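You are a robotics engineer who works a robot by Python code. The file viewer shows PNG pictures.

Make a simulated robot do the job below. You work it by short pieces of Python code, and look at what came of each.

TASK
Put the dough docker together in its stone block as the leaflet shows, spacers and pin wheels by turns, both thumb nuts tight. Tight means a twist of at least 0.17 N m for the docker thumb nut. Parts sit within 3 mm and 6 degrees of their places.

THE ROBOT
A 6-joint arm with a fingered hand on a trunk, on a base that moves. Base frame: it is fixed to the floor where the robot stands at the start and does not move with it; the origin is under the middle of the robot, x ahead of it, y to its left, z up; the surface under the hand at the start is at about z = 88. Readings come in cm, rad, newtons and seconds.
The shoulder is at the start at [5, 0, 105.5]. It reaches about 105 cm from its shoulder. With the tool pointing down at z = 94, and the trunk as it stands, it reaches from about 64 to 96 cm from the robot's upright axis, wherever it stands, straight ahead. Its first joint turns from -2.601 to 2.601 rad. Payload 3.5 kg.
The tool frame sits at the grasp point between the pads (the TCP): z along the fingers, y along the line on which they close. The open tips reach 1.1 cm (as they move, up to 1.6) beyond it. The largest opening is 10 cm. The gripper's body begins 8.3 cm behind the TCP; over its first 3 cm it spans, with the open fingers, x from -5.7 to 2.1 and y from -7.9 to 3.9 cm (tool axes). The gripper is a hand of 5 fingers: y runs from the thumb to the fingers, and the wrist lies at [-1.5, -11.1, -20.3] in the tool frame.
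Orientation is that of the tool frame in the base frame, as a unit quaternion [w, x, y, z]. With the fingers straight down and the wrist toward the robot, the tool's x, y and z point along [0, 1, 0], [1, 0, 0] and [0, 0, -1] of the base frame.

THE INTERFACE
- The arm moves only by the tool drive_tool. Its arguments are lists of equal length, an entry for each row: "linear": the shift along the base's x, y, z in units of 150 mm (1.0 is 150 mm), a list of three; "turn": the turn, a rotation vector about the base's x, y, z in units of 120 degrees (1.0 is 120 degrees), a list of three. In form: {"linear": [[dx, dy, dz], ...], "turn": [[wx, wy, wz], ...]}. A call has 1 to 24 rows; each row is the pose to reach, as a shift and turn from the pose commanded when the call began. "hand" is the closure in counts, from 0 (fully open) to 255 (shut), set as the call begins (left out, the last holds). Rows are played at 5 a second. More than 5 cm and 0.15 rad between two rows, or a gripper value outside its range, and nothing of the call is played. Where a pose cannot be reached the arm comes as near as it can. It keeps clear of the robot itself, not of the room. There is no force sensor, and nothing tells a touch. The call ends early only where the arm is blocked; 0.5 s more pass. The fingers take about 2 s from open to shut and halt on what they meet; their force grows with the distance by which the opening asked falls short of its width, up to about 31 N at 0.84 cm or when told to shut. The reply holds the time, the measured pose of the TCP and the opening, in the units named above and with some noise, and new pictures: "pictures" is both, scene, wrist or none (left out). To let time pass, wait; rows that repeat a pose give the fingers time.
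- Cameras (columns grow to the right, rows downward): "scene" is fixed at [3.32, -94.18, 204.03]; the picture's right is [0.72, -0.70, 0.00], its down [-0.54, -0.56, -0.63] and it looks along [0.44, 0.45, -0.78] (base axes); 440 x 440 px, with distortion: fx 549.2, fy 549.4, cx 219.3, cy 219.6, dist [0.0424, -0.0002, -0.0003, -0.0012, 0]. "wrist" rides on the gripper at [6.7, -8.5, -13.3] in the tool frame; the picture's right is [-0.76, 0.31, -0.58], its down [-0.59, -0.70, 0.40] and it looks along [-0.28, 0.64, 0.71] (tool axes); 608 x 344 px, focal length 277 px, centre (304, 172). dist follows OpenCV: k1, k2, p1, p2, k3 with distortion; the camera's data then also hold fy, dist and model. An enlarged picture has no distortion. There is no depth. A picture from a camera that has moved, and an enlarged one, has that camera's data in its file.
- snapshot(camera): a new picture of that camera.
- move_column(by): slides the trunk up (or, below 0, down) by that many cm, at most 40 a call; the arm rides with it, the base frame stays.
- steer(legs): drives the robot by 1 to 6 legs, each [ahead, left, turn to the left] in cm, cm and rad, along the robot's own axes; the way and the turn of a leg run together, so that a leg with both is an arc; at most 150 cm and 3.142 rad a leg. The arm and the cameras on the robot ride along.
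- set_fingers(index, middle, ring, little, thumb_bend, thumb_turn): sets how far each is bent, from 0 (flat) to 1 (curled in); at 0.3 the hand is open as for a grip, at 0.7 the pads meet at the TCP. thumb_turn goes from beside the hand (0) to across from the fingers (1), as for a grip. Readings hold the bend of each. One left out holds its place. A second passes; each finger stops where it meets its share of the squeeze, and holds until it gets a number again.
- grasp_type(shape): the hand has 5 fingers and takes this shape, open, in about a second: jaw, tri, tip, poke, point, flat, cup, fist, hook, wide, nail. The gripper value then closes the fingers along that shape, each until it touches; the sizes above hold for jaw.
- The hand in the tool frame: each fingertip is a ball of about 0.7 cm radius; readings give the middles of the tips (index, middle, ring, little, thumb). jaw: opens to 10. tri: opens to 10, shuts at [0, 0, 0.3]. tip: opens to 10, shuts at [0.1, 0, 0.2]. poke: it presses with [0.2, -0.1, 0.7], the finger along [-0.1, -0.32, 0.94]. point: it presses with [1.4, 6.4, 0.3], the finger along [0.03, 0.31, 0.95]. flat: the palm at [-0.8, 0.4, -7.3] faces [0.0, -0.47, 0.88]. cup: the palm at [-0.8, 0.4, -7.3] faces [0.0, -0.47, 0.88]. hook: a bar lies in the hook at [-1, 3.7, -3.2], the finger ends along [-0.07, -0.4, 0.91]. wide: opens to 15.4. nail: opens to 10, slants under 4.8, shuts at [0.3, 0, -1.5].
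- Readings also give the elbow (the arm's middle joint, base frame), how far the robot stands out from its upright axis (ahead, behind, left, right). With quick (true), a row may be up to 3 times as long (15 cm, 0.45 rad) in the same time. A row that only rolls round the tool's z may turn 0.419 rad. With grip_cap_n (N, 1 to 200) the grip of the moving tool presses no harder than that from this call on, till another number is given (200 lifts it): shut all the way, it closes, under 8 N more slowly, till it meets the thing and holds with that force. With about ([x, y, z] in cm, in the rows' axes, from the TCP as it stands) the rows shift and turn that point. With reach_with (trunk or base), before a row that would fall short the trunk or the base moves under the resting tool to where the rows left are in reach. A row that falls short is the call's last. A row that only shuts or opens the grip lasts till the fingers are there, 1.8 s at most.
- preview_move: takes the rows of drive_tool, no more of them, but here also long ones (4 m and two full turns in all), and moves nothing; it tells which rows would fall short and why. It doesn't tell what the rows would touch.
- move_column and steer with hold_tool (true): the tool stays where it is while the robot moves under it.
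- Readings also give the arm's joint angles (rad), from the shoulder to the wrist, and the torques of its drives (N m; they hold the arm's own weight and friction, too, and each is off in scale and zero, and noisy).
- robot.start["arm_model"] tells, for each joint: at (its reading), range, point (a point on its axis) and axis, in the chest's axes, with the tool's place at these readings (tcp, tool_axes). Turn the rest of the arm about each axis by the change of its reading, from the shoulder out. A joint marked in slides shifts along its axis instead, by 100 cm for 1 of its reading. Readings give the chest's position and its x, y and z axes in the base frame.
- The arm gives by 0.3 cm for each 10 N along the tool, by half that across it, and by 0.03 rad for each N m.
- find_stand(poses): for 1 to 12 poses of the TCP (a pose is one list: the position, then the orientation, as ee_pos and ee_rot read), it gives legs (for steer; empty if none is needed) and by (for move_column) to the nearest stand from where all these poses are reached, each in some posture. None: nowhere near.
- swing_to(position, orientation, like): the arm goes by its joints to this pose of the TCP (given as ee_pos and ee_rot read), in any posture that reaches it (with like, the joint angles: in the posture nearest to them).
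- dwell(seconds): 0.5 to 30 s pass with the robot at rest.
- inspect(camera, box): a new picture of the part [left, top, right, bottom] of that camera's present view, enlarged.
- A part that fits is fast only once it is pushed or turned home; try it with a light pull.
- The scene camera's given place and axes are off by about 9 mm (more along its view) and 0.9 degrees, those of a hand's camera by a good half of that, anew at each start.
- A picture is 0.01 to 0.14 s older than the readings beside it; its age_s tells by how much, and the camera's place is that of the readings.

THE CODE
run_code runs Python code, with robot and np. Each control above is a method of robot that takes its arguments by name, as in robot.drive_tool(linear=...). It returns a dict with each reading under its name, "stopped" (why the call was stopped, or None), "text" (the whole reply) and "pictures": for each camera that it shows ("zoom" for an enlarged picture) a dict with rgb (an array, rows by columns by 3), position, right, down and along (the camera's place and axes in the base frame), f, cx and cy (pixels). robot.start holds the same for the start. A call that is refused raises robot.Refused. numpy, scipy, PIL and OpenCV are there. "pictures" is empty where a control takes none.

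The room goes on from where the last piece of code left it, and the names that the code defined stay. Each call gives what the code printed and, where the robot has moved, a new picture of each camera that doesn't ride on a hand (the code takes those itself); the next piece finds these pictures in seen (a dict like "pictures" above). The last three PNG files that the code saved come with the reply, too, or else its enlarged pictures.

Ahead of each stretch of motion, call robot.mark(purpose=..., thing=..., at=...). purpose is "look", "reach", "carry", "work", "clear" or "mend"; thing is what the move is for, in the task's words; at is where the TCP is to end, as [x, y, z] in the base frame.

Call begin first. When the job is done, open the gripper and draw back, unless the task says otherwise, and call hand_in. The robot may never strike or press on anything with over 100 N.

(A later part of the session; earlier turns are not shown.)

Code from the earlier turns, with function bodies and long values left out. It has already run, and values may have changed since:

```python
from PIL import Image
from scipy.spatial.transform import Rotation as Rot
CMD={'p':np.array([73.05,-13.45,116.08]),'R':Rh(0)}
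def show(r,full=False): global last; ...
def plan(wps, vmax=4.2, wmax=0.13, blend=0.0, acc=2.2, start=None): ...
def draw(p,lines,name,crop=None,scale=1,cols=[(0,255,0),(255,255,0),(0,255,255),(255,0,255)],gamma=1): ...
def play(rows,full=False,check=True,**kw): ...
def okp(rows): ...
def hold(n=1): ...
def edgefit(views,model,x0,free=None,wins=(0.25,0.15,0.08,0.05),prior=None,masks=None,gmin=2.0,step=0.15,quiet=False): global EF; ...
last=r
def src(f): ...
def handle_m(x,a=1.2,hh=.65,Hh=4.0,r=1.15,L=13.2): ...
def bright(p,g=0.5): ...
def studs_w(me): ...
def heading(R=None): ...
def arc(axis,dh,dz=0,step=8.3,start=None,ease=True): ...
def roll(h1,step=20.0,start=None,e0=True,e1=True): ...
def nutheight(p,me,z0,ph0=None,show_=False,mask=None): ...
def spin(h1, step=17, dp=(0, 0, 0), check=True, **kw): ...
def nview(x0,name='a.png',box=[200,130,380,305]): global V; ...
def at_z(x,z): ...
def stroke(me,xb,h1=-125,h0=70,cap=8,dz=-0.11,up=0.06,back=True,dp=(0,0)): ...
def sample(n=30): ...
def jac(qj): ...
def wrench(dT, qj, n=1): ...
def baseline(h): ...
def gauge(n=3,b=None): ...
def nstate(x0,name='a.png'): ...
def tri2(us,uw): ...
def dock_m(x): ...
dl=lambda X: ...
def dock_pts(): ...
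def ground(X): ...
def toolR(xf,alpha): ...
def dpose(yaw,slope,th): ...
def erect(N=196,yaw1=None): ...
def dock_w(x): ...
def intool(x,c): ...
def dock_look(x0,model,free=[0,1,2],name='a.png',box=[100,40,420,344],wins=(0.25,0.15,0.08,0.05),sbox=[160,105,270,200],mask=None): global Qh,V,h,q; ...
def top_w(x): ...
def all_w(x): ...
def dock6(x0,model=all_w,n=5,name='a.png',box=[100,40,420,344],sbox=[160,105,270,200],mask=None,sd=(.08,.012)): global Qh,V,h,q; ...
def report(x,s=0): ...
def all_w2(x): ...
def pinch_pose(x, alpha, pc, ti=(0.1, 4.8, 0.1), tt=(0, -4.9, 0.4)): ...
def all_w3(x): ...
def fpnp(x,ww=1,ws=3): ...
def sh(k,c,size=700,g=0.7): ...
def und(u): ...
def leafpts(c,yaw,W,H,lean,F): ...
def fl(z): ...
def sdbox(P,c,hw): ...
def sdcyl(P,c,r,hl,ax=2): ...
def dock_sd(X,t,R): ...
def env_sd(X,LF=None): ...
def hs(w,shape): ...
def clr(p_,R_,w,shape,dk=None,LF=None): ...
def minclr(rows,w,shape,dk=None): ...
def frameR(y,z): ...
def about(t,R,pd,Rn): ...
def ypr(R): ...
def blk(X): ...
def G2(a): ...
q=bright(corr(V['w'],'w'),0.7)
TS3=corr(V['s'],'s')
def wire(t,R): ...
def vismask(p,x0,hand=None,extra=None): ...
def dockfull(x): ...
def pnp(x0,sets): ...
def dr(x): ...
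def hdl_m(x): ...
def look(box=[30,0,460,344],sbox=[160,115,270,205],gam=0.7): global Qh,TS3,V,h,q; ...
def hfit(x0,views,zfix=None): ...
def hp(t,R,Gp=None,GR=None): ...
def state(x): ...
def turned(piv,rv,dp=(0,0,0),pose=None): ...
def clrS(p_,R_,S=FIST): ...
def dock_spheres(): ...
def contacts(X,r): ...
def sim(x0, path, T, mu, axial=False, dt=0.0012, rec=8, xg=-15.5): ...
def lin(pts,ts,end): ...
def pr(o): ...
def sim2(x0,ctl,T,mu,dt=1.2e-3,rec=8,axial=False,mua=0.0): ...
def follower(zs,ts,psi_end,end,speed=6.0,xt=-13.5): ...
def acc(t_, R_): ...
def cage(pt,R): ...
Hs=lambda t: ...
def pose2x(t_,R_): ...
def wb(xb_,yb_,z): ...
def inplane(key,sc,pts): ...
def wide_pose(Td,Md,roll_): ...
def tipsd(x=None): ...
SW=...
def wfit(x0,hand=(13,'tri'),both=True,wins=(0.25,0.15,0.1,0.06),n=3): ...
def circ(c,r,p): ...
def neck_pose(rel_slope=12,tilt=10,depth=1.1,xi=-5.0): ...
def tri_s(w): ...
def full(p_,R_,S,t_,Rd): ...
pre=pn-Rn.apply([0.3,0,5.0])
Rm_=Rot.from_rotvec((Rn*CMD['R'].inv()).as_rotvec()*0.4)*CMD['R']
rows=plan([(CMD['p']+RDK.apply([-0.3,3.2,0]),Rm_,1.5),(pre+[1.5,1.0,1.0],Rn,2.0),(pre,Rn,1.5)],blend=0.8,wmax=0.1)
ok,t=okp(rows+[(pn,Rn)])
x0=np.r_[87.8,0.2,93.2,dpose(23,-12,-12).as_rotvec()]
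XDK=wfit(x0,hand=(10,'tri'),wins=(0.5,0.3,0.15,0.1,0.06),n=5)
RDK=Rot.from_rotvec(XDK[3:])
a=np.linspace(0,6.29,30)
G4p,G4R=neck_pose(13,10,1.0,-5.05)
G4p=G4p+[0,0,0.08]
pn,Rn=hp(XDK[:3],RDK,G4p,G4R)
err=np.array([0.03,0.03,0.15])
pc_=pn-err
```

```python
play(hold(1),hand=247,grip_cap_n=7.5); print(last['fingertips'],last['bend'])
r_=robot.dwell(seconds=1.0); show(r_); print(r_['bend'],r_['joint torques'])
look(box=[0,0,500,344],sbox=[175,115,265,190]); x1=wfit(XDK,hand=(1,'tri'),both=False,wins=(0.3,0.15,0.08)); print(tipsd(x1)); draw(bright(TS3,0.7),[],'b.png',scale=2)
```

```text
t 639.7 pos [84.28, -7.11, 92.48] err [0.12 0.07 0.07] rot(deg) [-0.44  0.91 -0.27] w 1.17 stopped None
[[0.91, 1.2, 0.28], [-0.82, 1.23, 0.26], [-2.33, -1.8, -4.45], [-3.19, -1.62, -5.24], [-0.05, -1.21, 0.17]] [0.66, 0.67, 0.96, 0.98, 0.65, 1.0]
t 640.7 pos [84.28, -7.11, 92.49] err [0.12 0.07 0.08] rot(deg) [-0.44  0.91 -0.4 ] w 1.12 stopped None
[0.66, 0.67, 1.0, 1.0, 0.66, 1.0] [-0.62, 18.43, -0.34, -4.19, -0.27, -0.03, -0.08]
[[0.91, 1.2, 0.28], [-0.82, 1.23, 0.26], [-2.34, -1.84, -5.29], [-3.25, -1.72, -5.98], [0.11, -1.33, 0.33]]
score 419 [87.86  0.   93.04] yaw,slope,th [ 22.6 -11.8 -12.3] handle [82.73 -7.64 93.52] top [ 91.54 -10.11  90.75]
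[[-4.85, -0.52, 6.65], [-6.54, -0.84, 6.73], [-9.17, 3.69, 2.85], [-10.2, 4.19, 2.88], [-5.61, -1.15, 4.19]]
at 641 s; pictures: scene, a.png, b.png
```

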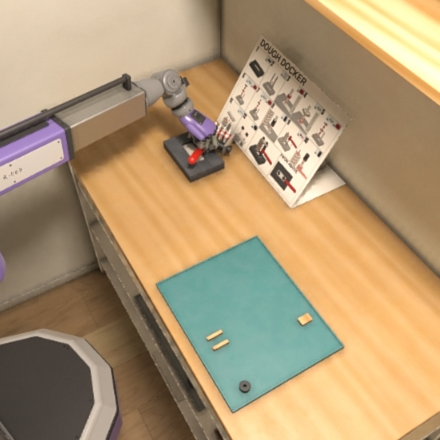

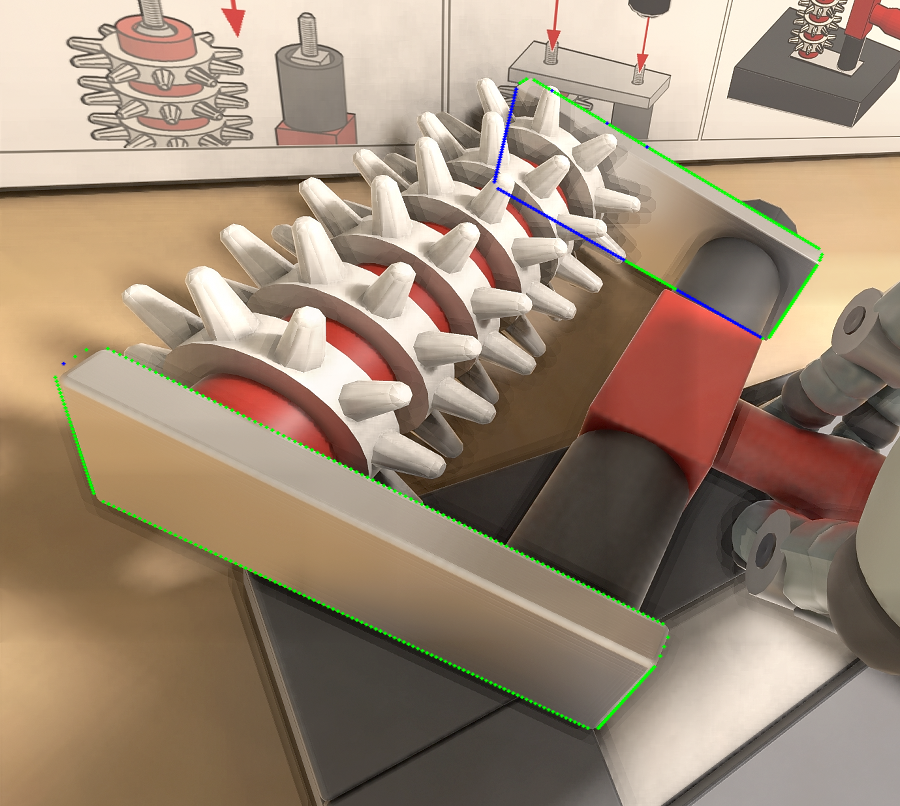

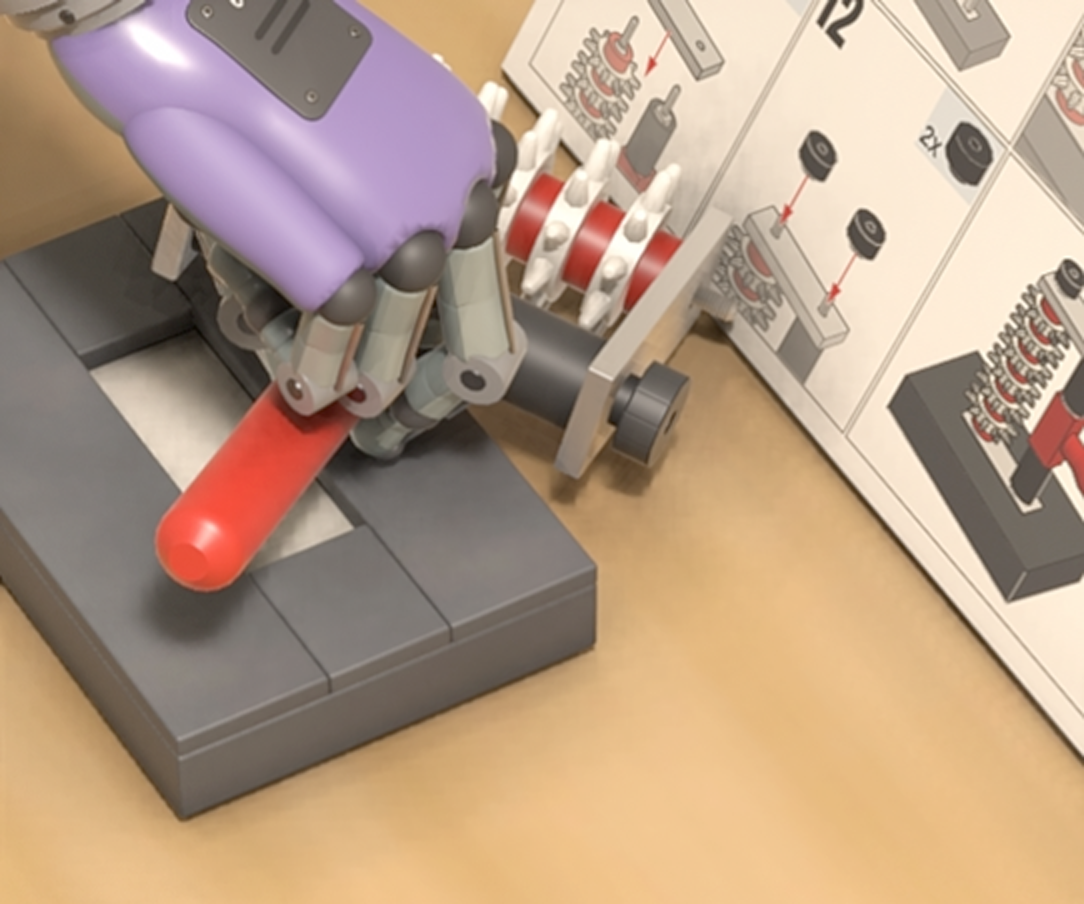

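```python
import inspect as _i
look()
print(CMD['p'].round(2), last['ee_pos'], last.get('opening'), {k:v for k,v in last.items() if k not in('text','pictures')})
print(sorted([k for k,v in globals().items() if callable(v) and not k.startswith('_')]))
```

```text
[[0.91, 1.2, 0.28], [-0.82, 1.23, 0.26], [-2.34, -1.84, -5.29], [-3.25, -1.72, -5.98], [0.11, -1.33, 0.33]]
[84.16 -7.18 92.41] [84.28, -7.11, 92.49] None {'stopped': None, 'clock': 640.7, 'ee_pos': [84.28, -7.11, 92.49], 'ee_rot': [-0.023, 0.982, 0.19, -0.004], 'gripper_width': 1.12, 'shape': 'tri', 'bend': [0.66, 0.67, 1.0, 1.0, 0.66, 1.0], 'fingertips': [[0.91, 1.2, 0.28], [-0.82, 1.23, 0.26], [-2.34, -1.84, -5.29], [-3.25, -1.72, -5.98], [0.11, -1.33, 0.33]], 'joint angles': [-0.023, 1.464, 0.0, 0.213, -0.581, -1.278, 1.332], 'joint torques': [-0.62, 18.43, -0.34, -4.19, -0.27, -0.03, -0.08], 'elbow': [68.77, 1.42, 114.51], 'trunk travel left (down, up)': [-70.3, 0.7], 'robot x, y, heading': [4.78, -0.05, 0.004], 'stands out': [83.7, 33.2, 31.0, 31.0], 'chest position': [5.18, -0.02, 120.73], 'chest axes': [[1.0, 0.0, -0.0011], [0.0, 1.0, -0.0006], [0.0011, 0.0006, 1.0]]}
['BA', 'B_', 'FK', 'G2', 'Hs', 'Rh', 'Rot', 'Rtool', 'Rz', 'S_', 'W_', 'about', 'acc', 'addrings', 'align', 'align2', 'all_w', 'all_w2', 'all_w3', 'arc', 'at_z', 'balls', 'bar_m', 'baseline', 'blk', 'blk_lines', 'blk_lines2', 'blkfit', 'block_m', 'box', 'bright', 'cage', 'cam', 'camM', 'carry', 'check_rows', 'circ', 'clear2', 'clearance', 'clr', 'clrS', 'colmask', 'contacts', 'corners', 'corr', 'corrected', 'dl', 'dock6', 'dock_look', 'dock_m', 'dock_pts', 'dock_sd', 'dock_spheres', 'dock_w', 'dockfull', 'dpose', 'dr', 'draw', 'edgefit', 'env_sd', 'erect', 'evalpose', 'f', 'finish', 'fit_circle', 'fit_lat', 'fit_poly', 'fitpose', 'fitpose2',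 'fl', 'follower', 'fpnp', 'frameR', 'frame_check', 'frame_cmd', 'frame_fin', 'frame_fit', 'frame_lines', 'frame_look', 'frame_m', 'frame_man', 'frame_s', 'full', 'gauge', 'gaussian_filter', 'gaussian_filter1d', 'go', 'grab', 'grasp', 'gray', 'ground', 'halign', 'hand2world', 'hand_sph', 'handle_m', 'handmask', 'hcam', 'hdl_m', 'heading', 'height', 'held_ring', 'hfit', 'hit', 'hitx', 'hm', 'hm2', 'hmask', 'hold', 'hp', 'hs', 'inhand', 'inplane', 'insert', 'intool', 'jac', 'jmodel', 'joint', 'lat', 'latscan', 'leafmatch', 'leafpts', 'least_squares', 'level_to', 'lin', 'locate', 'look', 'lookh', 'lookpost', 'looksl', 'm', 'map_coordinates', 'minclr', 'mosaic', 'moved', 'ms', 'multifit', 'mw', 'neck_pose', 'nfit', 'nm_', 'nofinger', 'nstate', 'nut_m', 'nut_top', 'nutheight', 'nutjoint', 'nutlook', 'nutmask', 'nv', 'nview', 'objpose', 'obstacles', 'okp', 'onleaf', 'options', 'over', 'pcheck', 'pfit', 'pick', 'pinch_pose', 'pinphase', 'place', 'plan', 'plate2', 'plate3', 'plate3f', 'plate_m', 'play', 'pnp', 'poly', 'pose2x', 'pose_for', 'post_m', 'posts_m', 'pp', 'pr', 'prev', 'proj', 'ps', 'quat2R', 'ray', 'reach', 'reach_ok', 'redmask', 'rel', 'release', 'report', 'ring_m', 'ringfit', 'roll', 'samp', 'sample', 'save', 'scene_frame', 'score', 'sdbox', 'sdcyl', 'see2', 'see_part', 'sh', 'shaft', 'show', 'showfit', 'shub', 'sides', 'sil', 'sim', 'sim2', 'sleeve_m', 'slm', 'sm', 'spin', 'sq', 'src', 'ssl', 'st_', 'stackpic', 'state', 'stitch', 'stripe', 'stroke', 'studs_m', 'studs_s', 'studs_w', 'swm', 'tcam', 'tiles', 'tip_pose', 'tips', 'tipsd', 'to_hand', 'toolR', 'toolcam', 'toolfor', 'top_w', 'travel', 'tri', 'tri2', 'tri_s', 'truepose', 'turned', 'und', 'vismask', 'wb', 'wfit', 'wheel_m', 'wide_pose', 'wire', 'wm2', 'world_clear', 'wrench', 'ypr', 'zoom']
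at 641 s; pictures: a.png, b.png
```

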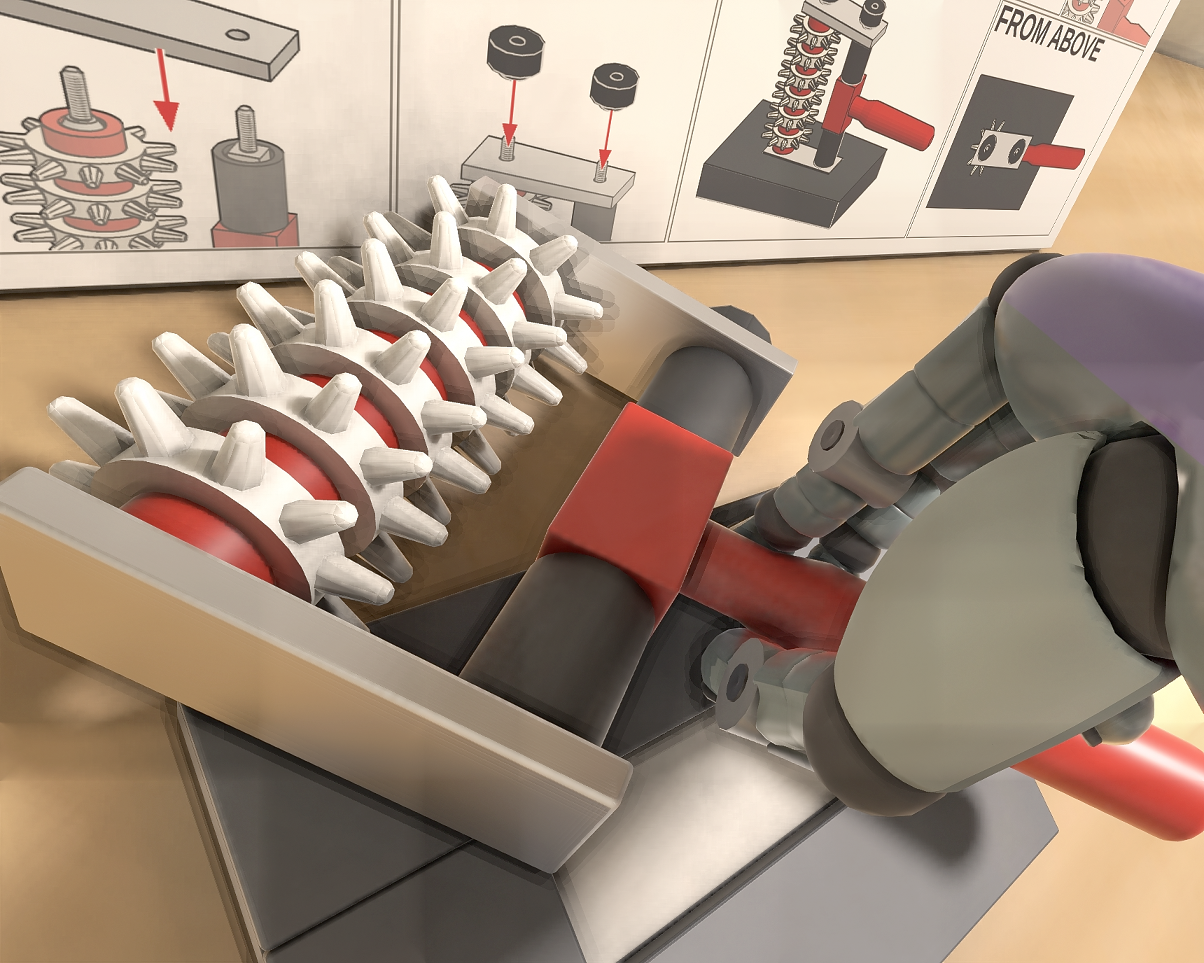

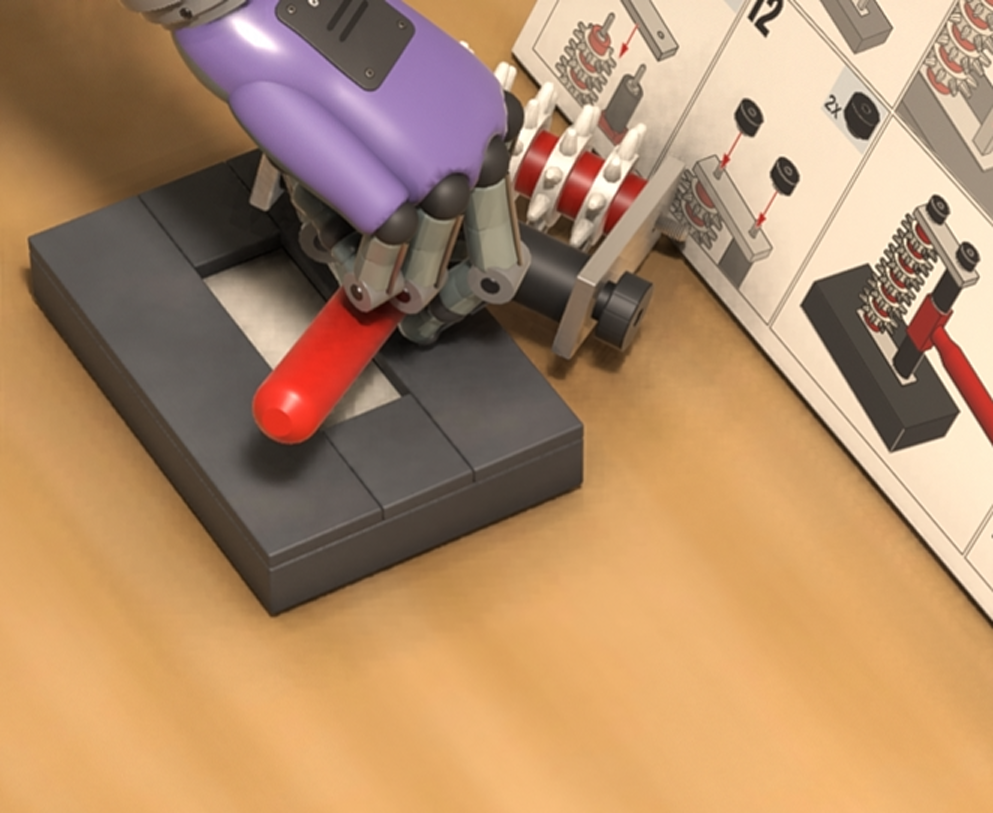

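```python
robot.mark(purpose='mend',thing='docker (grip its handle neck to lift it back)',at=CMD['p'].round(1).tolist())
r=play(hold(4),hand=247,grip_cap_n=13)
print(r['fingertips'],r['bend'],r['joint torques'])
look(); print(tipsd())
```

```text
t 642.0 pos [84.3, -7.1, 92.48] err [0.14 0.08 0.07] rot(deg) [-0.44  0.91 -0.4 ] w 0.71 stopped None
[[0.75, 0.78, 0.22], [-0.93, 0.81, 0.2], [-2.32, -1.85, -5.6], [-3.05, -1.71, -6.22], [0.15, -0.67, 0.12]] [0.69, 0.7, 1.0, 1.0, 0.67, 1.0] [-0.21, 17.63, -0.32, -4.73, -0.36, -0.07, -0.15]
[[0.75, 0.78, 0.22], [-0.93, 0.81, 0.2], [-2.32, -1.85, -5.6], [-3.05, -1.71, -6.22], [0.15, -0.67, 0.12]]
[[-4.85, -0.79, 6.27], [-6.49, -1.11, 6.34], [-9.04, 3.72, 2.77], [-9.88, 4.19, 2.82], [-5.44, -1.07, 4.84]]
at 642 s; pictures: scene, a.png, b.png
```

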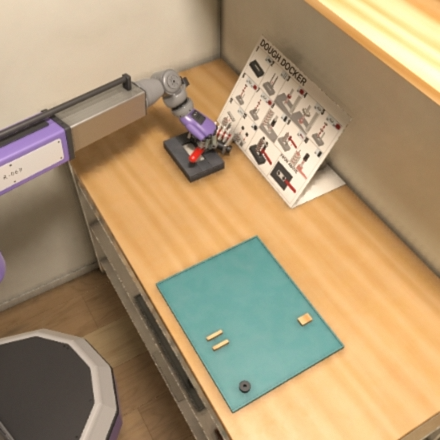

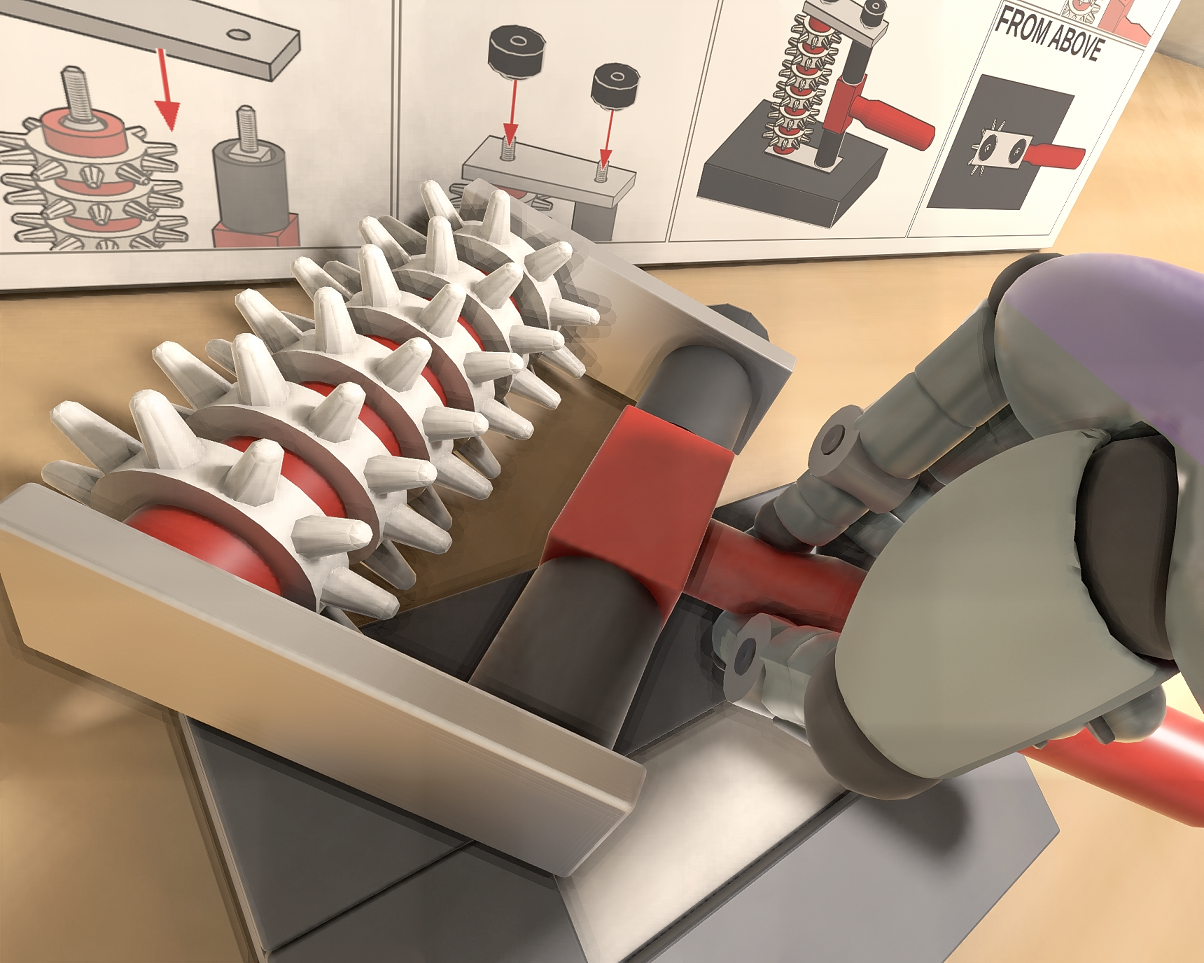

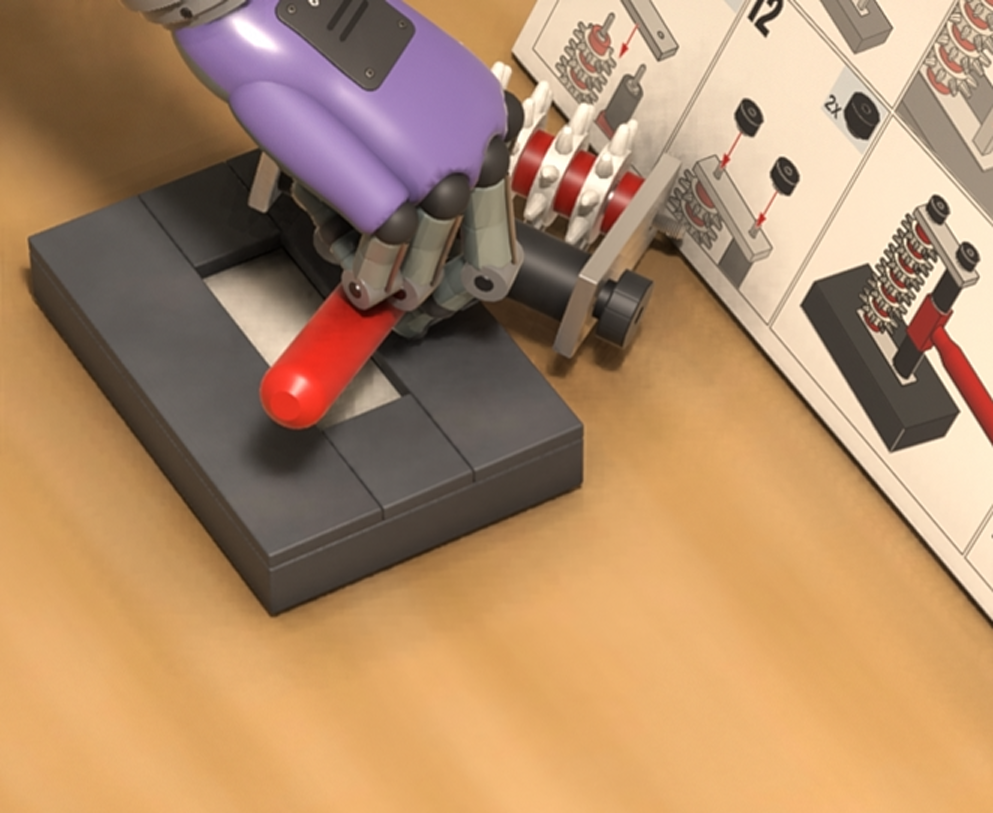

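```python
x0=np.r_[XDK[:3],XDK[3:]]
x2=wfit(x0,hand=(7,'tri'),both=True,n=4); state(x2); print(tipsd(x2))
```

```text
score 433 [87.71  0.04 93.15] yaw,slope,th [ 23.9 -12.2 -12.8] handle [82.75 -7.7  93.62] top [91.58 -9.98 90.76]
table -0.01 at [ 3.5 -2.5  9.2]
block -0.27 at [ 0.9 -1.9  1.2]
leaf 0.48 at [ 4.3 -1.6 11.3]
handle in tool [array([-1.08,  0.01, -1.  ]), array([-6.94,  0.16, -2.28])] axes in tool [[0.98, -0.02, 0.21], [0.21, 0.17, -0.96], [-0.01, 0.99, 0.17]]
[[-4.97, -0.65, 6.24], [-6.62, -0.98, 6.29], [-9.15, 3.84, 2.69], [-10.0, 4.31, 2.74], [-5.55, -0.93, 4.8]]
at 642 s; pictures: a.png, b.png
```

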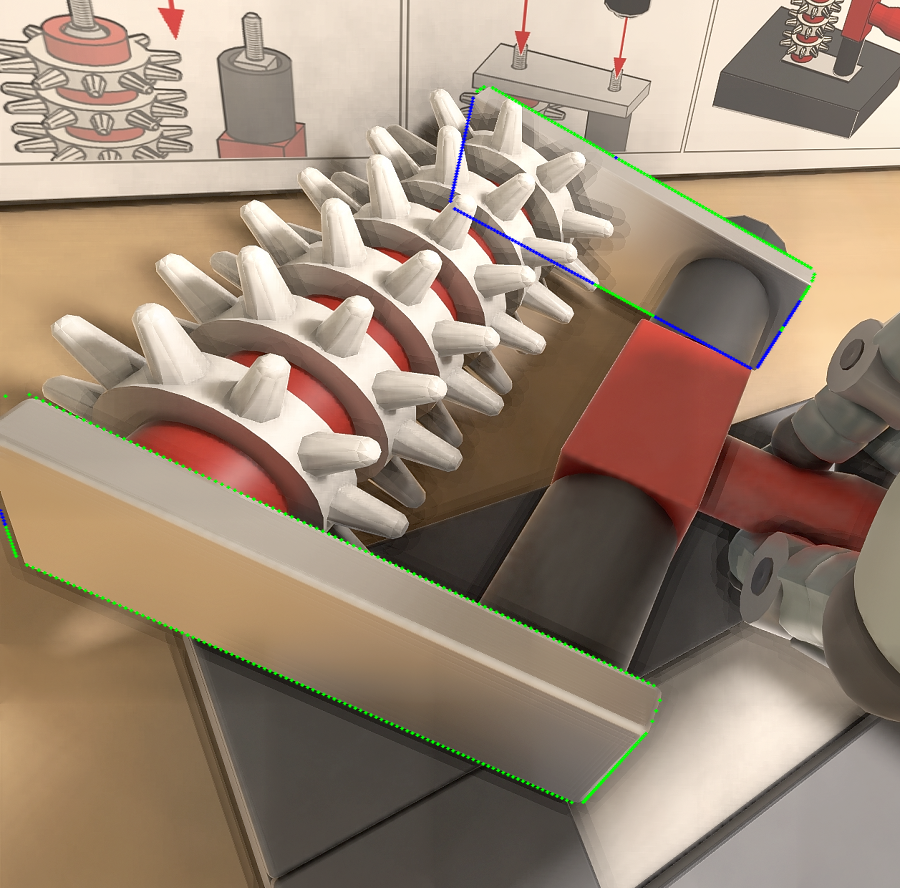

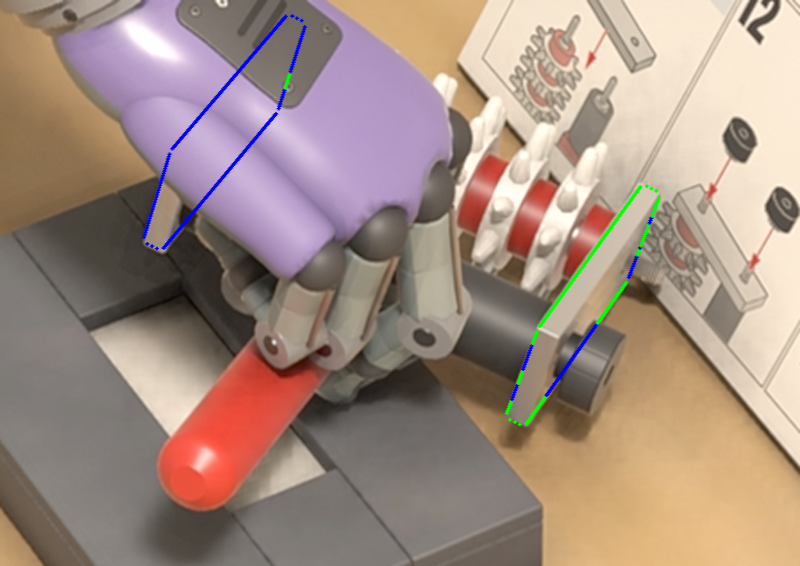

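```python
XDK=x2.copy(); RDK=Rot.from_rotvec(x2[3:])
piv=CMD['p']+CMD['R'].apply([0,0,-0.8])
ty=CMD['R'].apply([0,1,0])
w1=turned(piv,ty*np.radians(8),dp=np.array([0,0,1.0]))
rows=plan([w1],vmax=0.3,wmax=0.035); print(len(rows),okp(rows)[0])
robot.mark(purpose='mend',thing='docker (lift it by the handle)',at=w1[0].round(1).tolist())
r=play(rows)
print(r['fingertips'],r['bend'],r['joint torques'])
look()
```

```text
4 True
t 643.4 pos [84.15, -7.14, 93.42] err [-0.12 -0.   -0.  ] rot(deg) [-0.41  0.75 -0.63] w 0.18 stopped None
[[0.81, 0.72, 0.18], [-0.89, 0.76, 0.32], [-2.32, -1.93, -5.04], [-3.19, -1.69, -5.63], [0.02, -0.79, 0.24]] [0.7, 0.7, 0.99, 1.0, 0.7, 1.0] [0.26, 17.78, -0.43, -4.09, -0.43, 0.3, 0.01]
[[0.81, 0.72, 0.18], [-0.89, 0.76, 0.32], [-2.32, -1.93, -5.04], [-3.19, -1.69, -5.63], [0.02, -0.79, 0.24]]
at 644 s; pictures: scene, a.png, b.png
```

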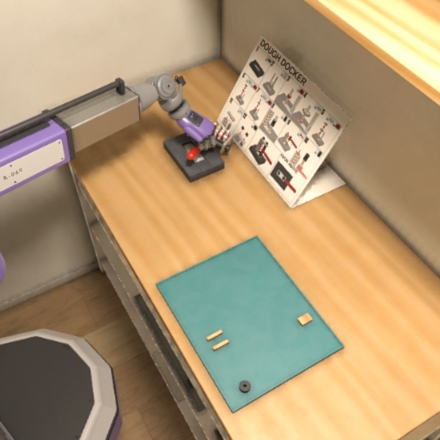

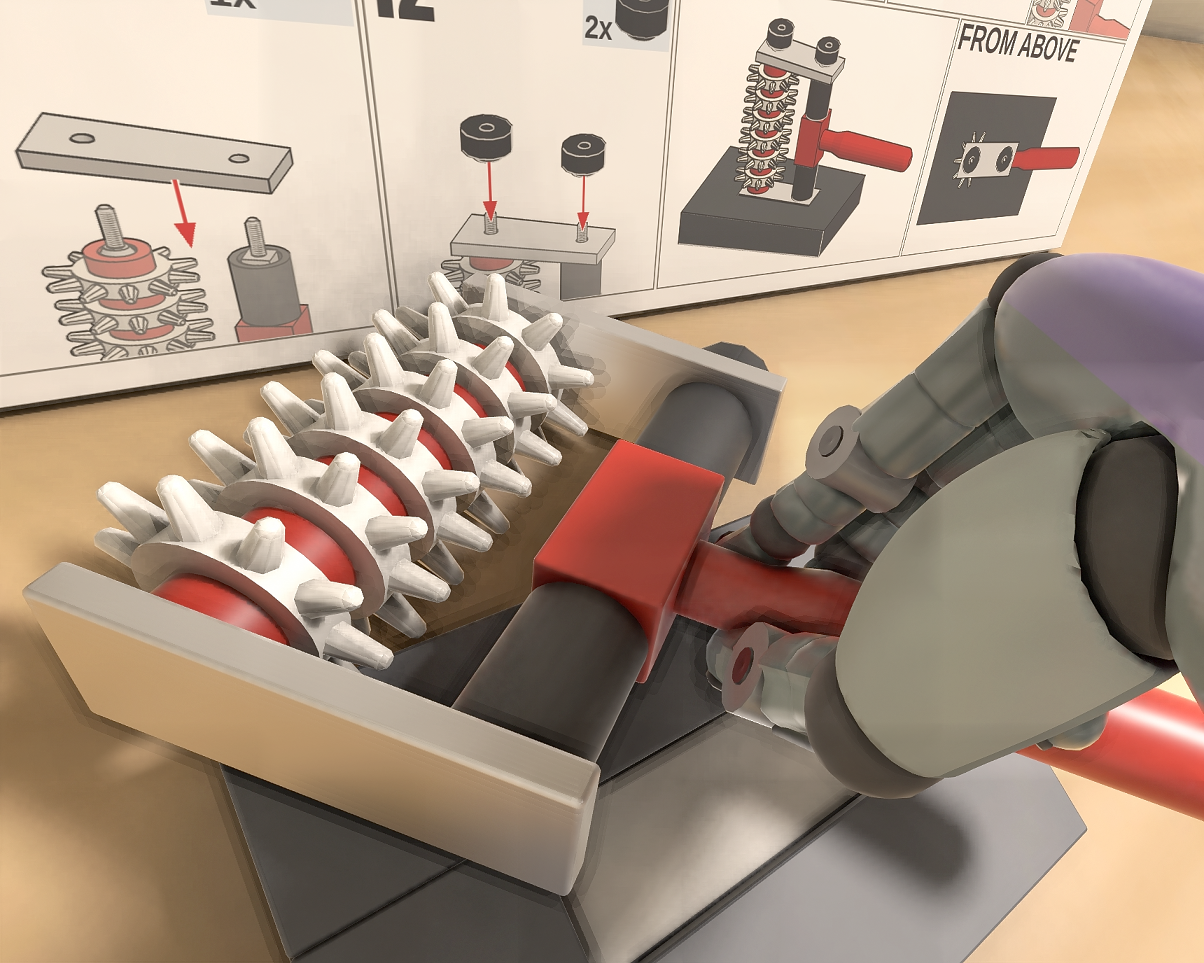

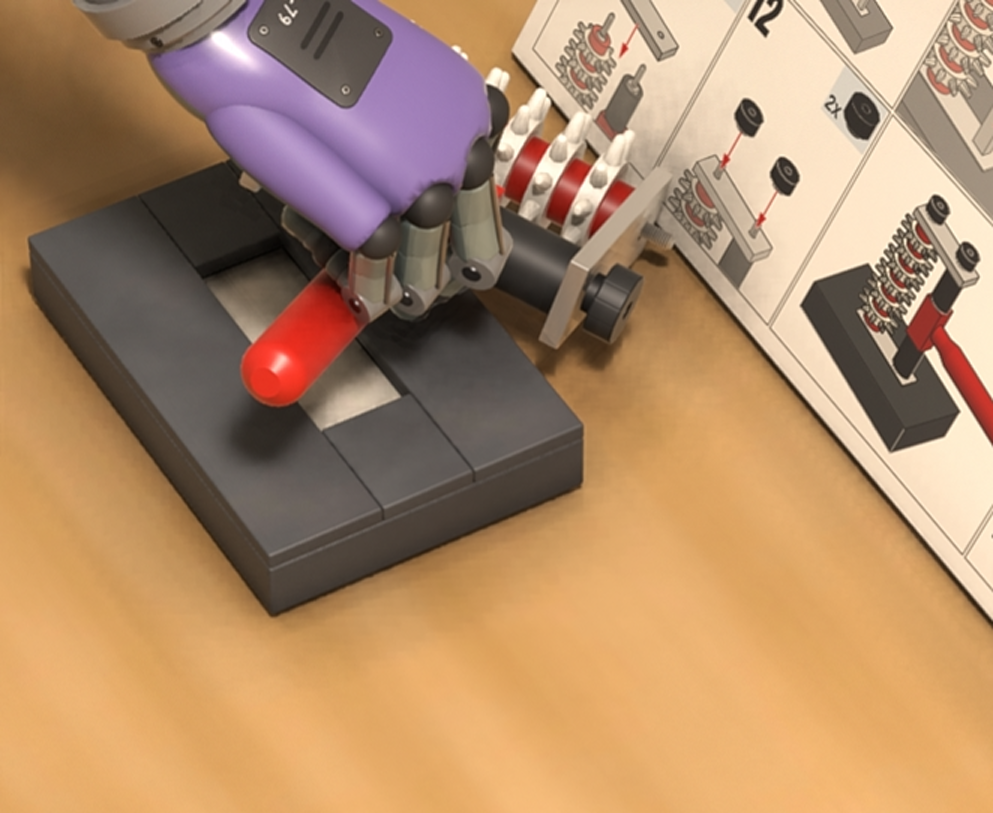

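```python
R0_=dpose(23.9,-17,-12.8); t0_=about(XDK[:3],RDK,np.array([2.7,0,5.2]),R0_)[0]+np.array([-0.4,-0.2,0.0])
x3=wfit(np.r_[t0_,R0_.as_rotvec()],hand=(2,'tri'),both=True,wins=(0.5,0.3,0.2,0.1,0.06),n=5); state(x3); print(tipsd(x3))
```

```text
score 515 [87.58  0.22 93.55] yaw,slope,th [ 23.6 -18.3 -13.7] handle [82.63 -7.45 94.76] top [91.1  -9.9  91.07]
table 0.02 at [ 3.5 -2.5  9.2]
block -0.35 at [ 1.4 -2.3  1.2]
leaf 1.19 at [ 4.3 -1.6 11.3]
handle in tool [array([-0.79, -0.25, -1.25]), array([-6.16, -0.15, -3.93])] axes in tool [[0.89, -0.02, 0.45], [0.44, 0.18, -0.88], [-0.07, 0.98, 0.17]]
[[-4.95, -0.36, 6.39], [-6.41, -1.23, 6.57], [-10.04, 2.34, 3.1], [-11.08, 2.52, 3.29], [-5.6, -1.04, 4.97]]
at 644 s; pictures: a.png, b.png
```

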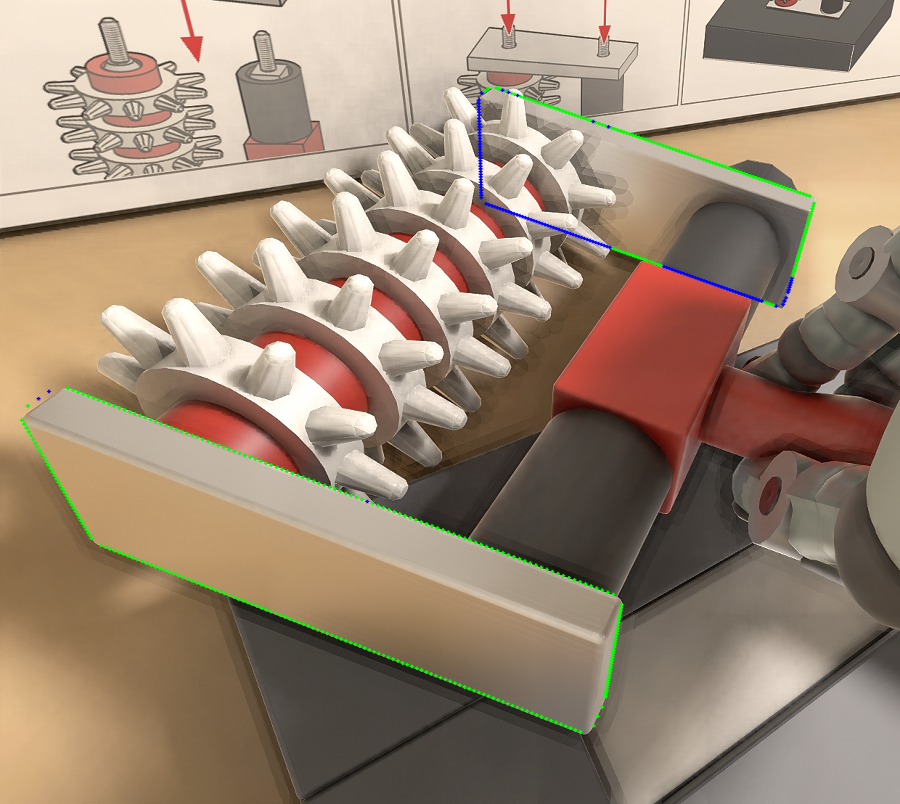

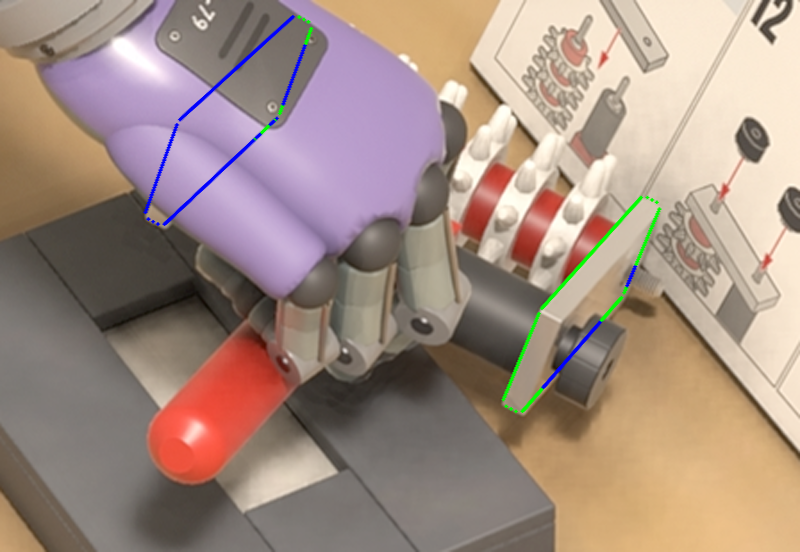

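```python
z1=robot.inspect(camera='scene',box=[175,125,235,175])['pictures']['zoom']; Image.fromarray(z1['rgb']).resize((1080,900),Image.LANCZOS).save('a.png')
z2=robot.inspect(camera='wrist',box=[250,80,608,344])['pictures']['zoom']; Image.fromarray(z2['rgb']).resize((1074,792),Image.LANCZOS).save('b.png')
print(z1['rgb'].shape,z2['rgb'].shape)
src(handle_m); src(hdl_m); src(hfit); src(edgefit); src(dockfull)
```

```text
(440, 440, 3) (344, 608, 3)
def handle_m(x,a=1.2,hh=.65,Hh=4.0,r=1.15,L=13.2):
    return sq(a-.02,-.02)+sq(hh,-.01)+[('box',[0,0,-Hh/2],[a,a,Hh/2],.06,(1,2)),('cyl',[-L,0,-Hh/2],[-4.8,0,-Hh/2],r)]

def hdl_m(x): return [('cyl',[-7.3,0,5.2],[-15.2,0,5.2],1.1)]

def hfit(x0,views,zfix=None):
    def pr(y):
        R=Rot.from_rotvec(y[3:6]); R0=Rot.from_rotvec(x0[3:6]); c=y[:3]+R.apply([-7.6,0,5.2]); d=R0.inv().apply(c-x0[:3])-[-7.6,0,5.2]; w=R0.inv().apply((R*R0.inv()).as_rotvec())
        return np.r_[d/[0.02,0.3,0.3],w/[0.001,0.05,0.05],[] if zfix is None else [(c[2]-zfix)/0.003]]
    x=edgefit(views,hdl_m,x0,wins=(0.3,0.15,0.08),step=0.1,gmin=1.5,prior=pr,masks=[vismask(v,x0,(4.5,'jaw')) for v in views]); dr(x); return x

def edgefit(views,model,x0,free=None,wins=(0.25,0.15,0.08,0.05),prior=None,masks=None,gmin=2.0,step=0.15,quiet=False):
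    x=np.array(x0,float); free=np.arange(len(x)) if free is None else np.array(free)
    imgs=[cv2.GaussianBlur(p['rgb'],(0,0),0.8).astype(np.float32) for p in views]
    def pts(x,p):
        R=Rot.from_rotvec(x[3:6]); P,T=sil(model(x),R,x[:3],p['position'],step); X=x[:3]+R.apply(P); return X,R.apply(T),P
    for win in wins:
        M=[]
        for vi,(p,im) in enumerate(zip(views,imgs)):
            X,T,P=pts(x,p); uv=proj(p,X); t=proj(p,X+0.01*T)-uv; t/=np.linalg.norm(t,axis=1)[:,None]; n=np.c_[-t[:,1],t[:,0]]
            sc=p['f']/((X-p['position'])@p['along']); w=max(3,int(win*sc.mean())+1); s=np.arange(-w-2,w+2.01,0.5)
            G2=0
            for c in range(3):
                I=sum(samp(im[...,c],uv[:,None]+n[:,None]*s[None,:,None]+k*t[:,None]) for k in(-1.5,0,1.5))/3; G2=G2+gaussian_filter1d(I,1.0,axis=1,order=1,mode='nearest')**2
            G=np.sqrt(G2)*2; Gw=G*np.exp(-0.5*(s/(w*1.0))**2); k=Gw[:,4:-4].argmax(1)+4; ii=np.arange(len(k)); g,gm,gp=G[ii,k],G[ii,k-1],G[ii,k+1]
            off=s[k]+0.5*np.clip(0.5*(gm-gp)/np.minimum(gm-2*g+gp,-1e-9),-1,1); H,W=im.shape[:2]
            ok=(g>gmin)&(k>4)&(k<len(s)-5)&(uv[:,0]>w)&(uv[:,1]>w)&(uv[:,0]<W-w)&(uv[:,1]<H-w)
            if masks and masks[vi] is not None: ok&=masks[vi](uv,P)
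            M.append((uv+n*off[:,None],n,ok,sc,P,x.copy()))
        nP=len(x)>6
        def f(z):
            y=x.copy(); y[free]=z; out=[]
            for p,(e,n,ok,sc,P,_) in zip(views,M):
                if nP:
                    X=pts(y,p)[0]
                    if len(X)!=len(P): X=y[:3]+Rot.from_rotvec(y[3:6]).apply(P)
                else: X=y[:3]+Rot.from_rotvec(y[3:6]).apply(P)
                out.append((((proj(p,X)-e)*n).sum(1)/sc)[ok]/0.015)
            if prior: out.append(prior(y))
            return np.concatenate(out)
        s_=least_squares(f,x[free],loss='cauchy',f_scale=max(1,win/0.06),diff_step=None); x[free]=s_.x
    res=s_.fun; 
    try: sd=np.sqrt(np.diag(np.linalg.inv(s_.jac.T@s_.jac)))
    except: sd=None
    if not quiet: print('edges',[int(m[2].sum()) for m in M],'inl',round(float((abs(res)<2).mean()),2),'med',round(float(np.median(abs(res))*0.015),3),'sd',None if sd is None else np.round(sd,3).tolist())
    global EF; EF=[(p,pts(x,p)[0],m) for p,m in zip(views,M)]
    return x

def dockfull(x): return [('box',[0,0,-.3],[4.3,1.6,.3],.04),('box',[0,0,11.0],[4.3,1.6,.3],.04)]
at 644 s; pictures: a.png, b.png
```

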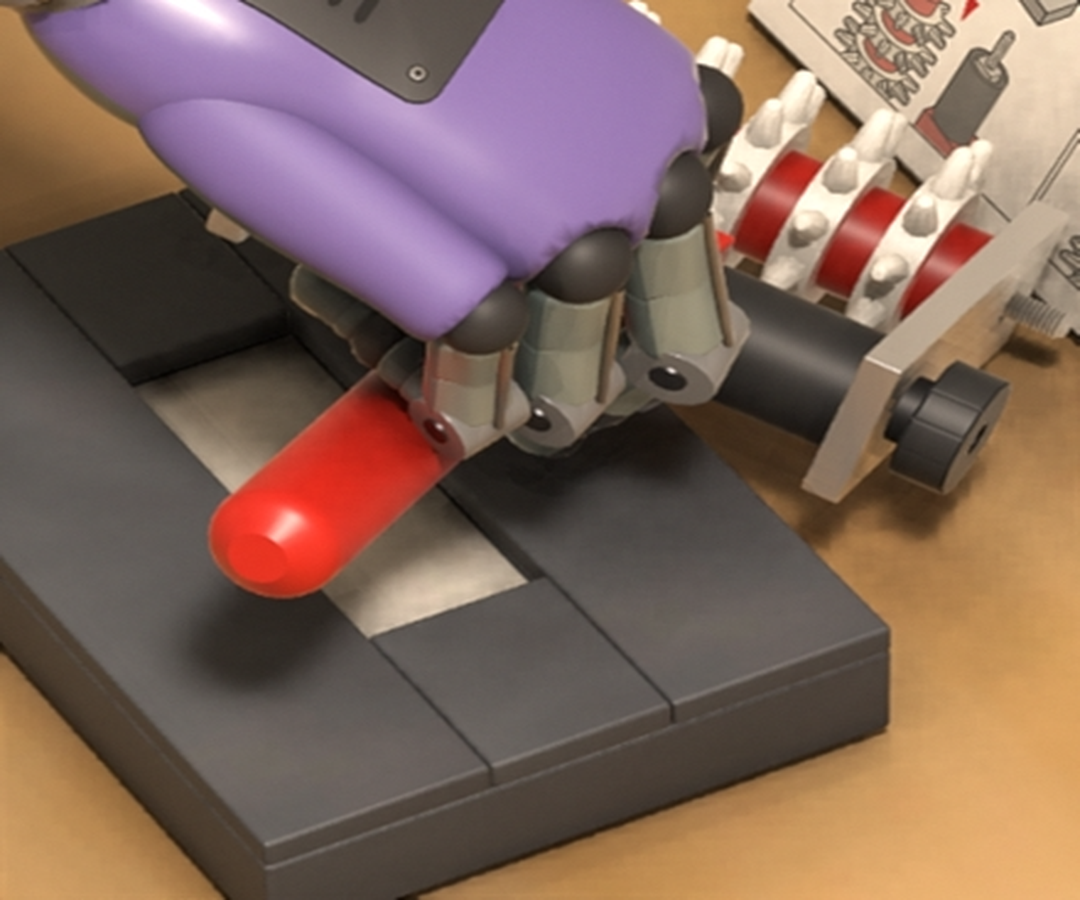

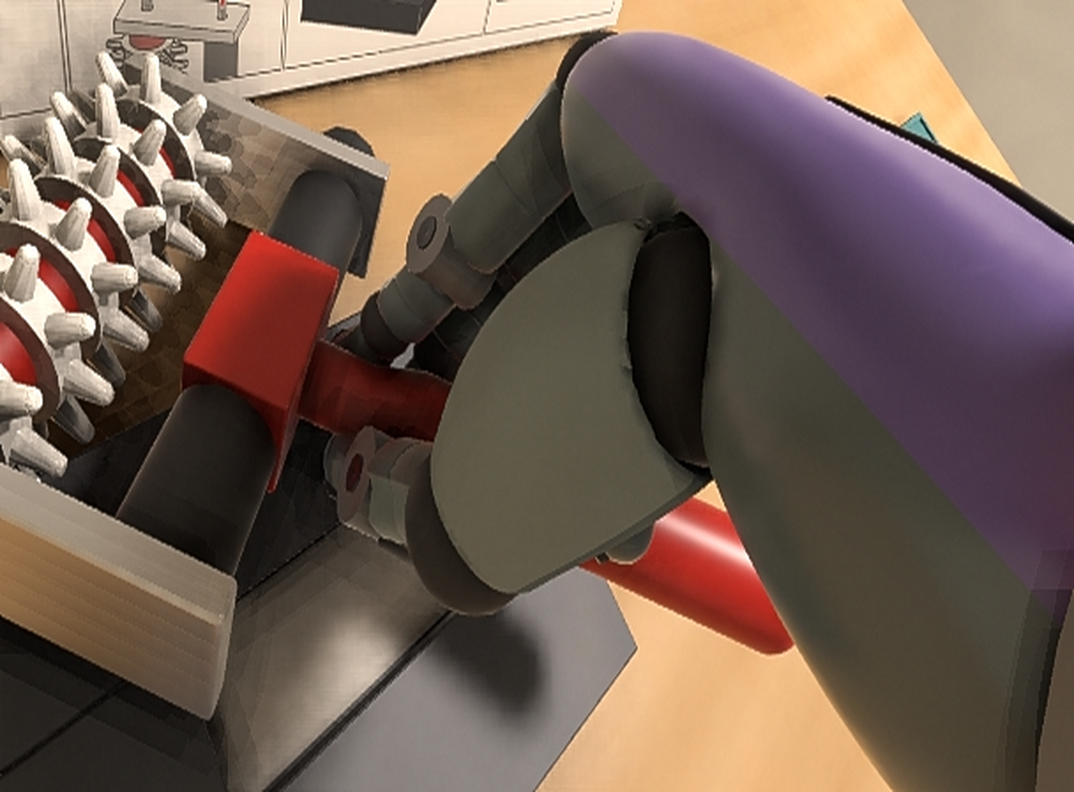

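```python
XDK=x3.copy(); RDK=Rot.from_rotvec(x3[3:])
piv=CMD['p']+CMD['R'].apply([0.3,0,-0.7])
ty=CMD['R'].apply([0,1,0])
w1=turned(piv,ty*np.radians(7),dp=np.array([0,0,1.5]))
rows=plan([w1],vmax=0.35,wmax=0.03); print(len(rows),okp(rows)[0], minclr(rows,0.5,'tri'))
robot.mark(purpose='mend',thing='docker (lift it by the handle)',at=w1[0].round(1).tolist())
r=play(rows)
print(r['fingertips'],r['bend'],r['joint torques'])
look()
```

```text
5 True {'table': 4.4, 'block': 1.3, 'leaf': 10.5}
t 645.5 pos [84.39, -7.32, 94.86] err [ 0.04 -0.22 -0.04] rot(deg) [-0.65  1.   -0.35] w 0.3 stopped None
[[0.81, 0.87, 0.17], [-0.89, 0.76, 0.32], [-2.32, -1.93, -5.04], [-3.18, -1.77, -5.69], [-0.02, -1.11, 0.31]] [0.69, 0.7, 0.99, 1.0, 0.69, 1.0] [0.08, 19.37, -0.21, -3.85, -0.45, 0.64, -0.06]
[[0.81, 0.87, 0.17], [-0.89, 0.76, 0.32], [-2.32, -1.93, -5.04], [-3.18, -1.77, -5.69], [-0.02, -1.11, 0.31]]
at 646 s; pictures: scene, a.png, b.png
```

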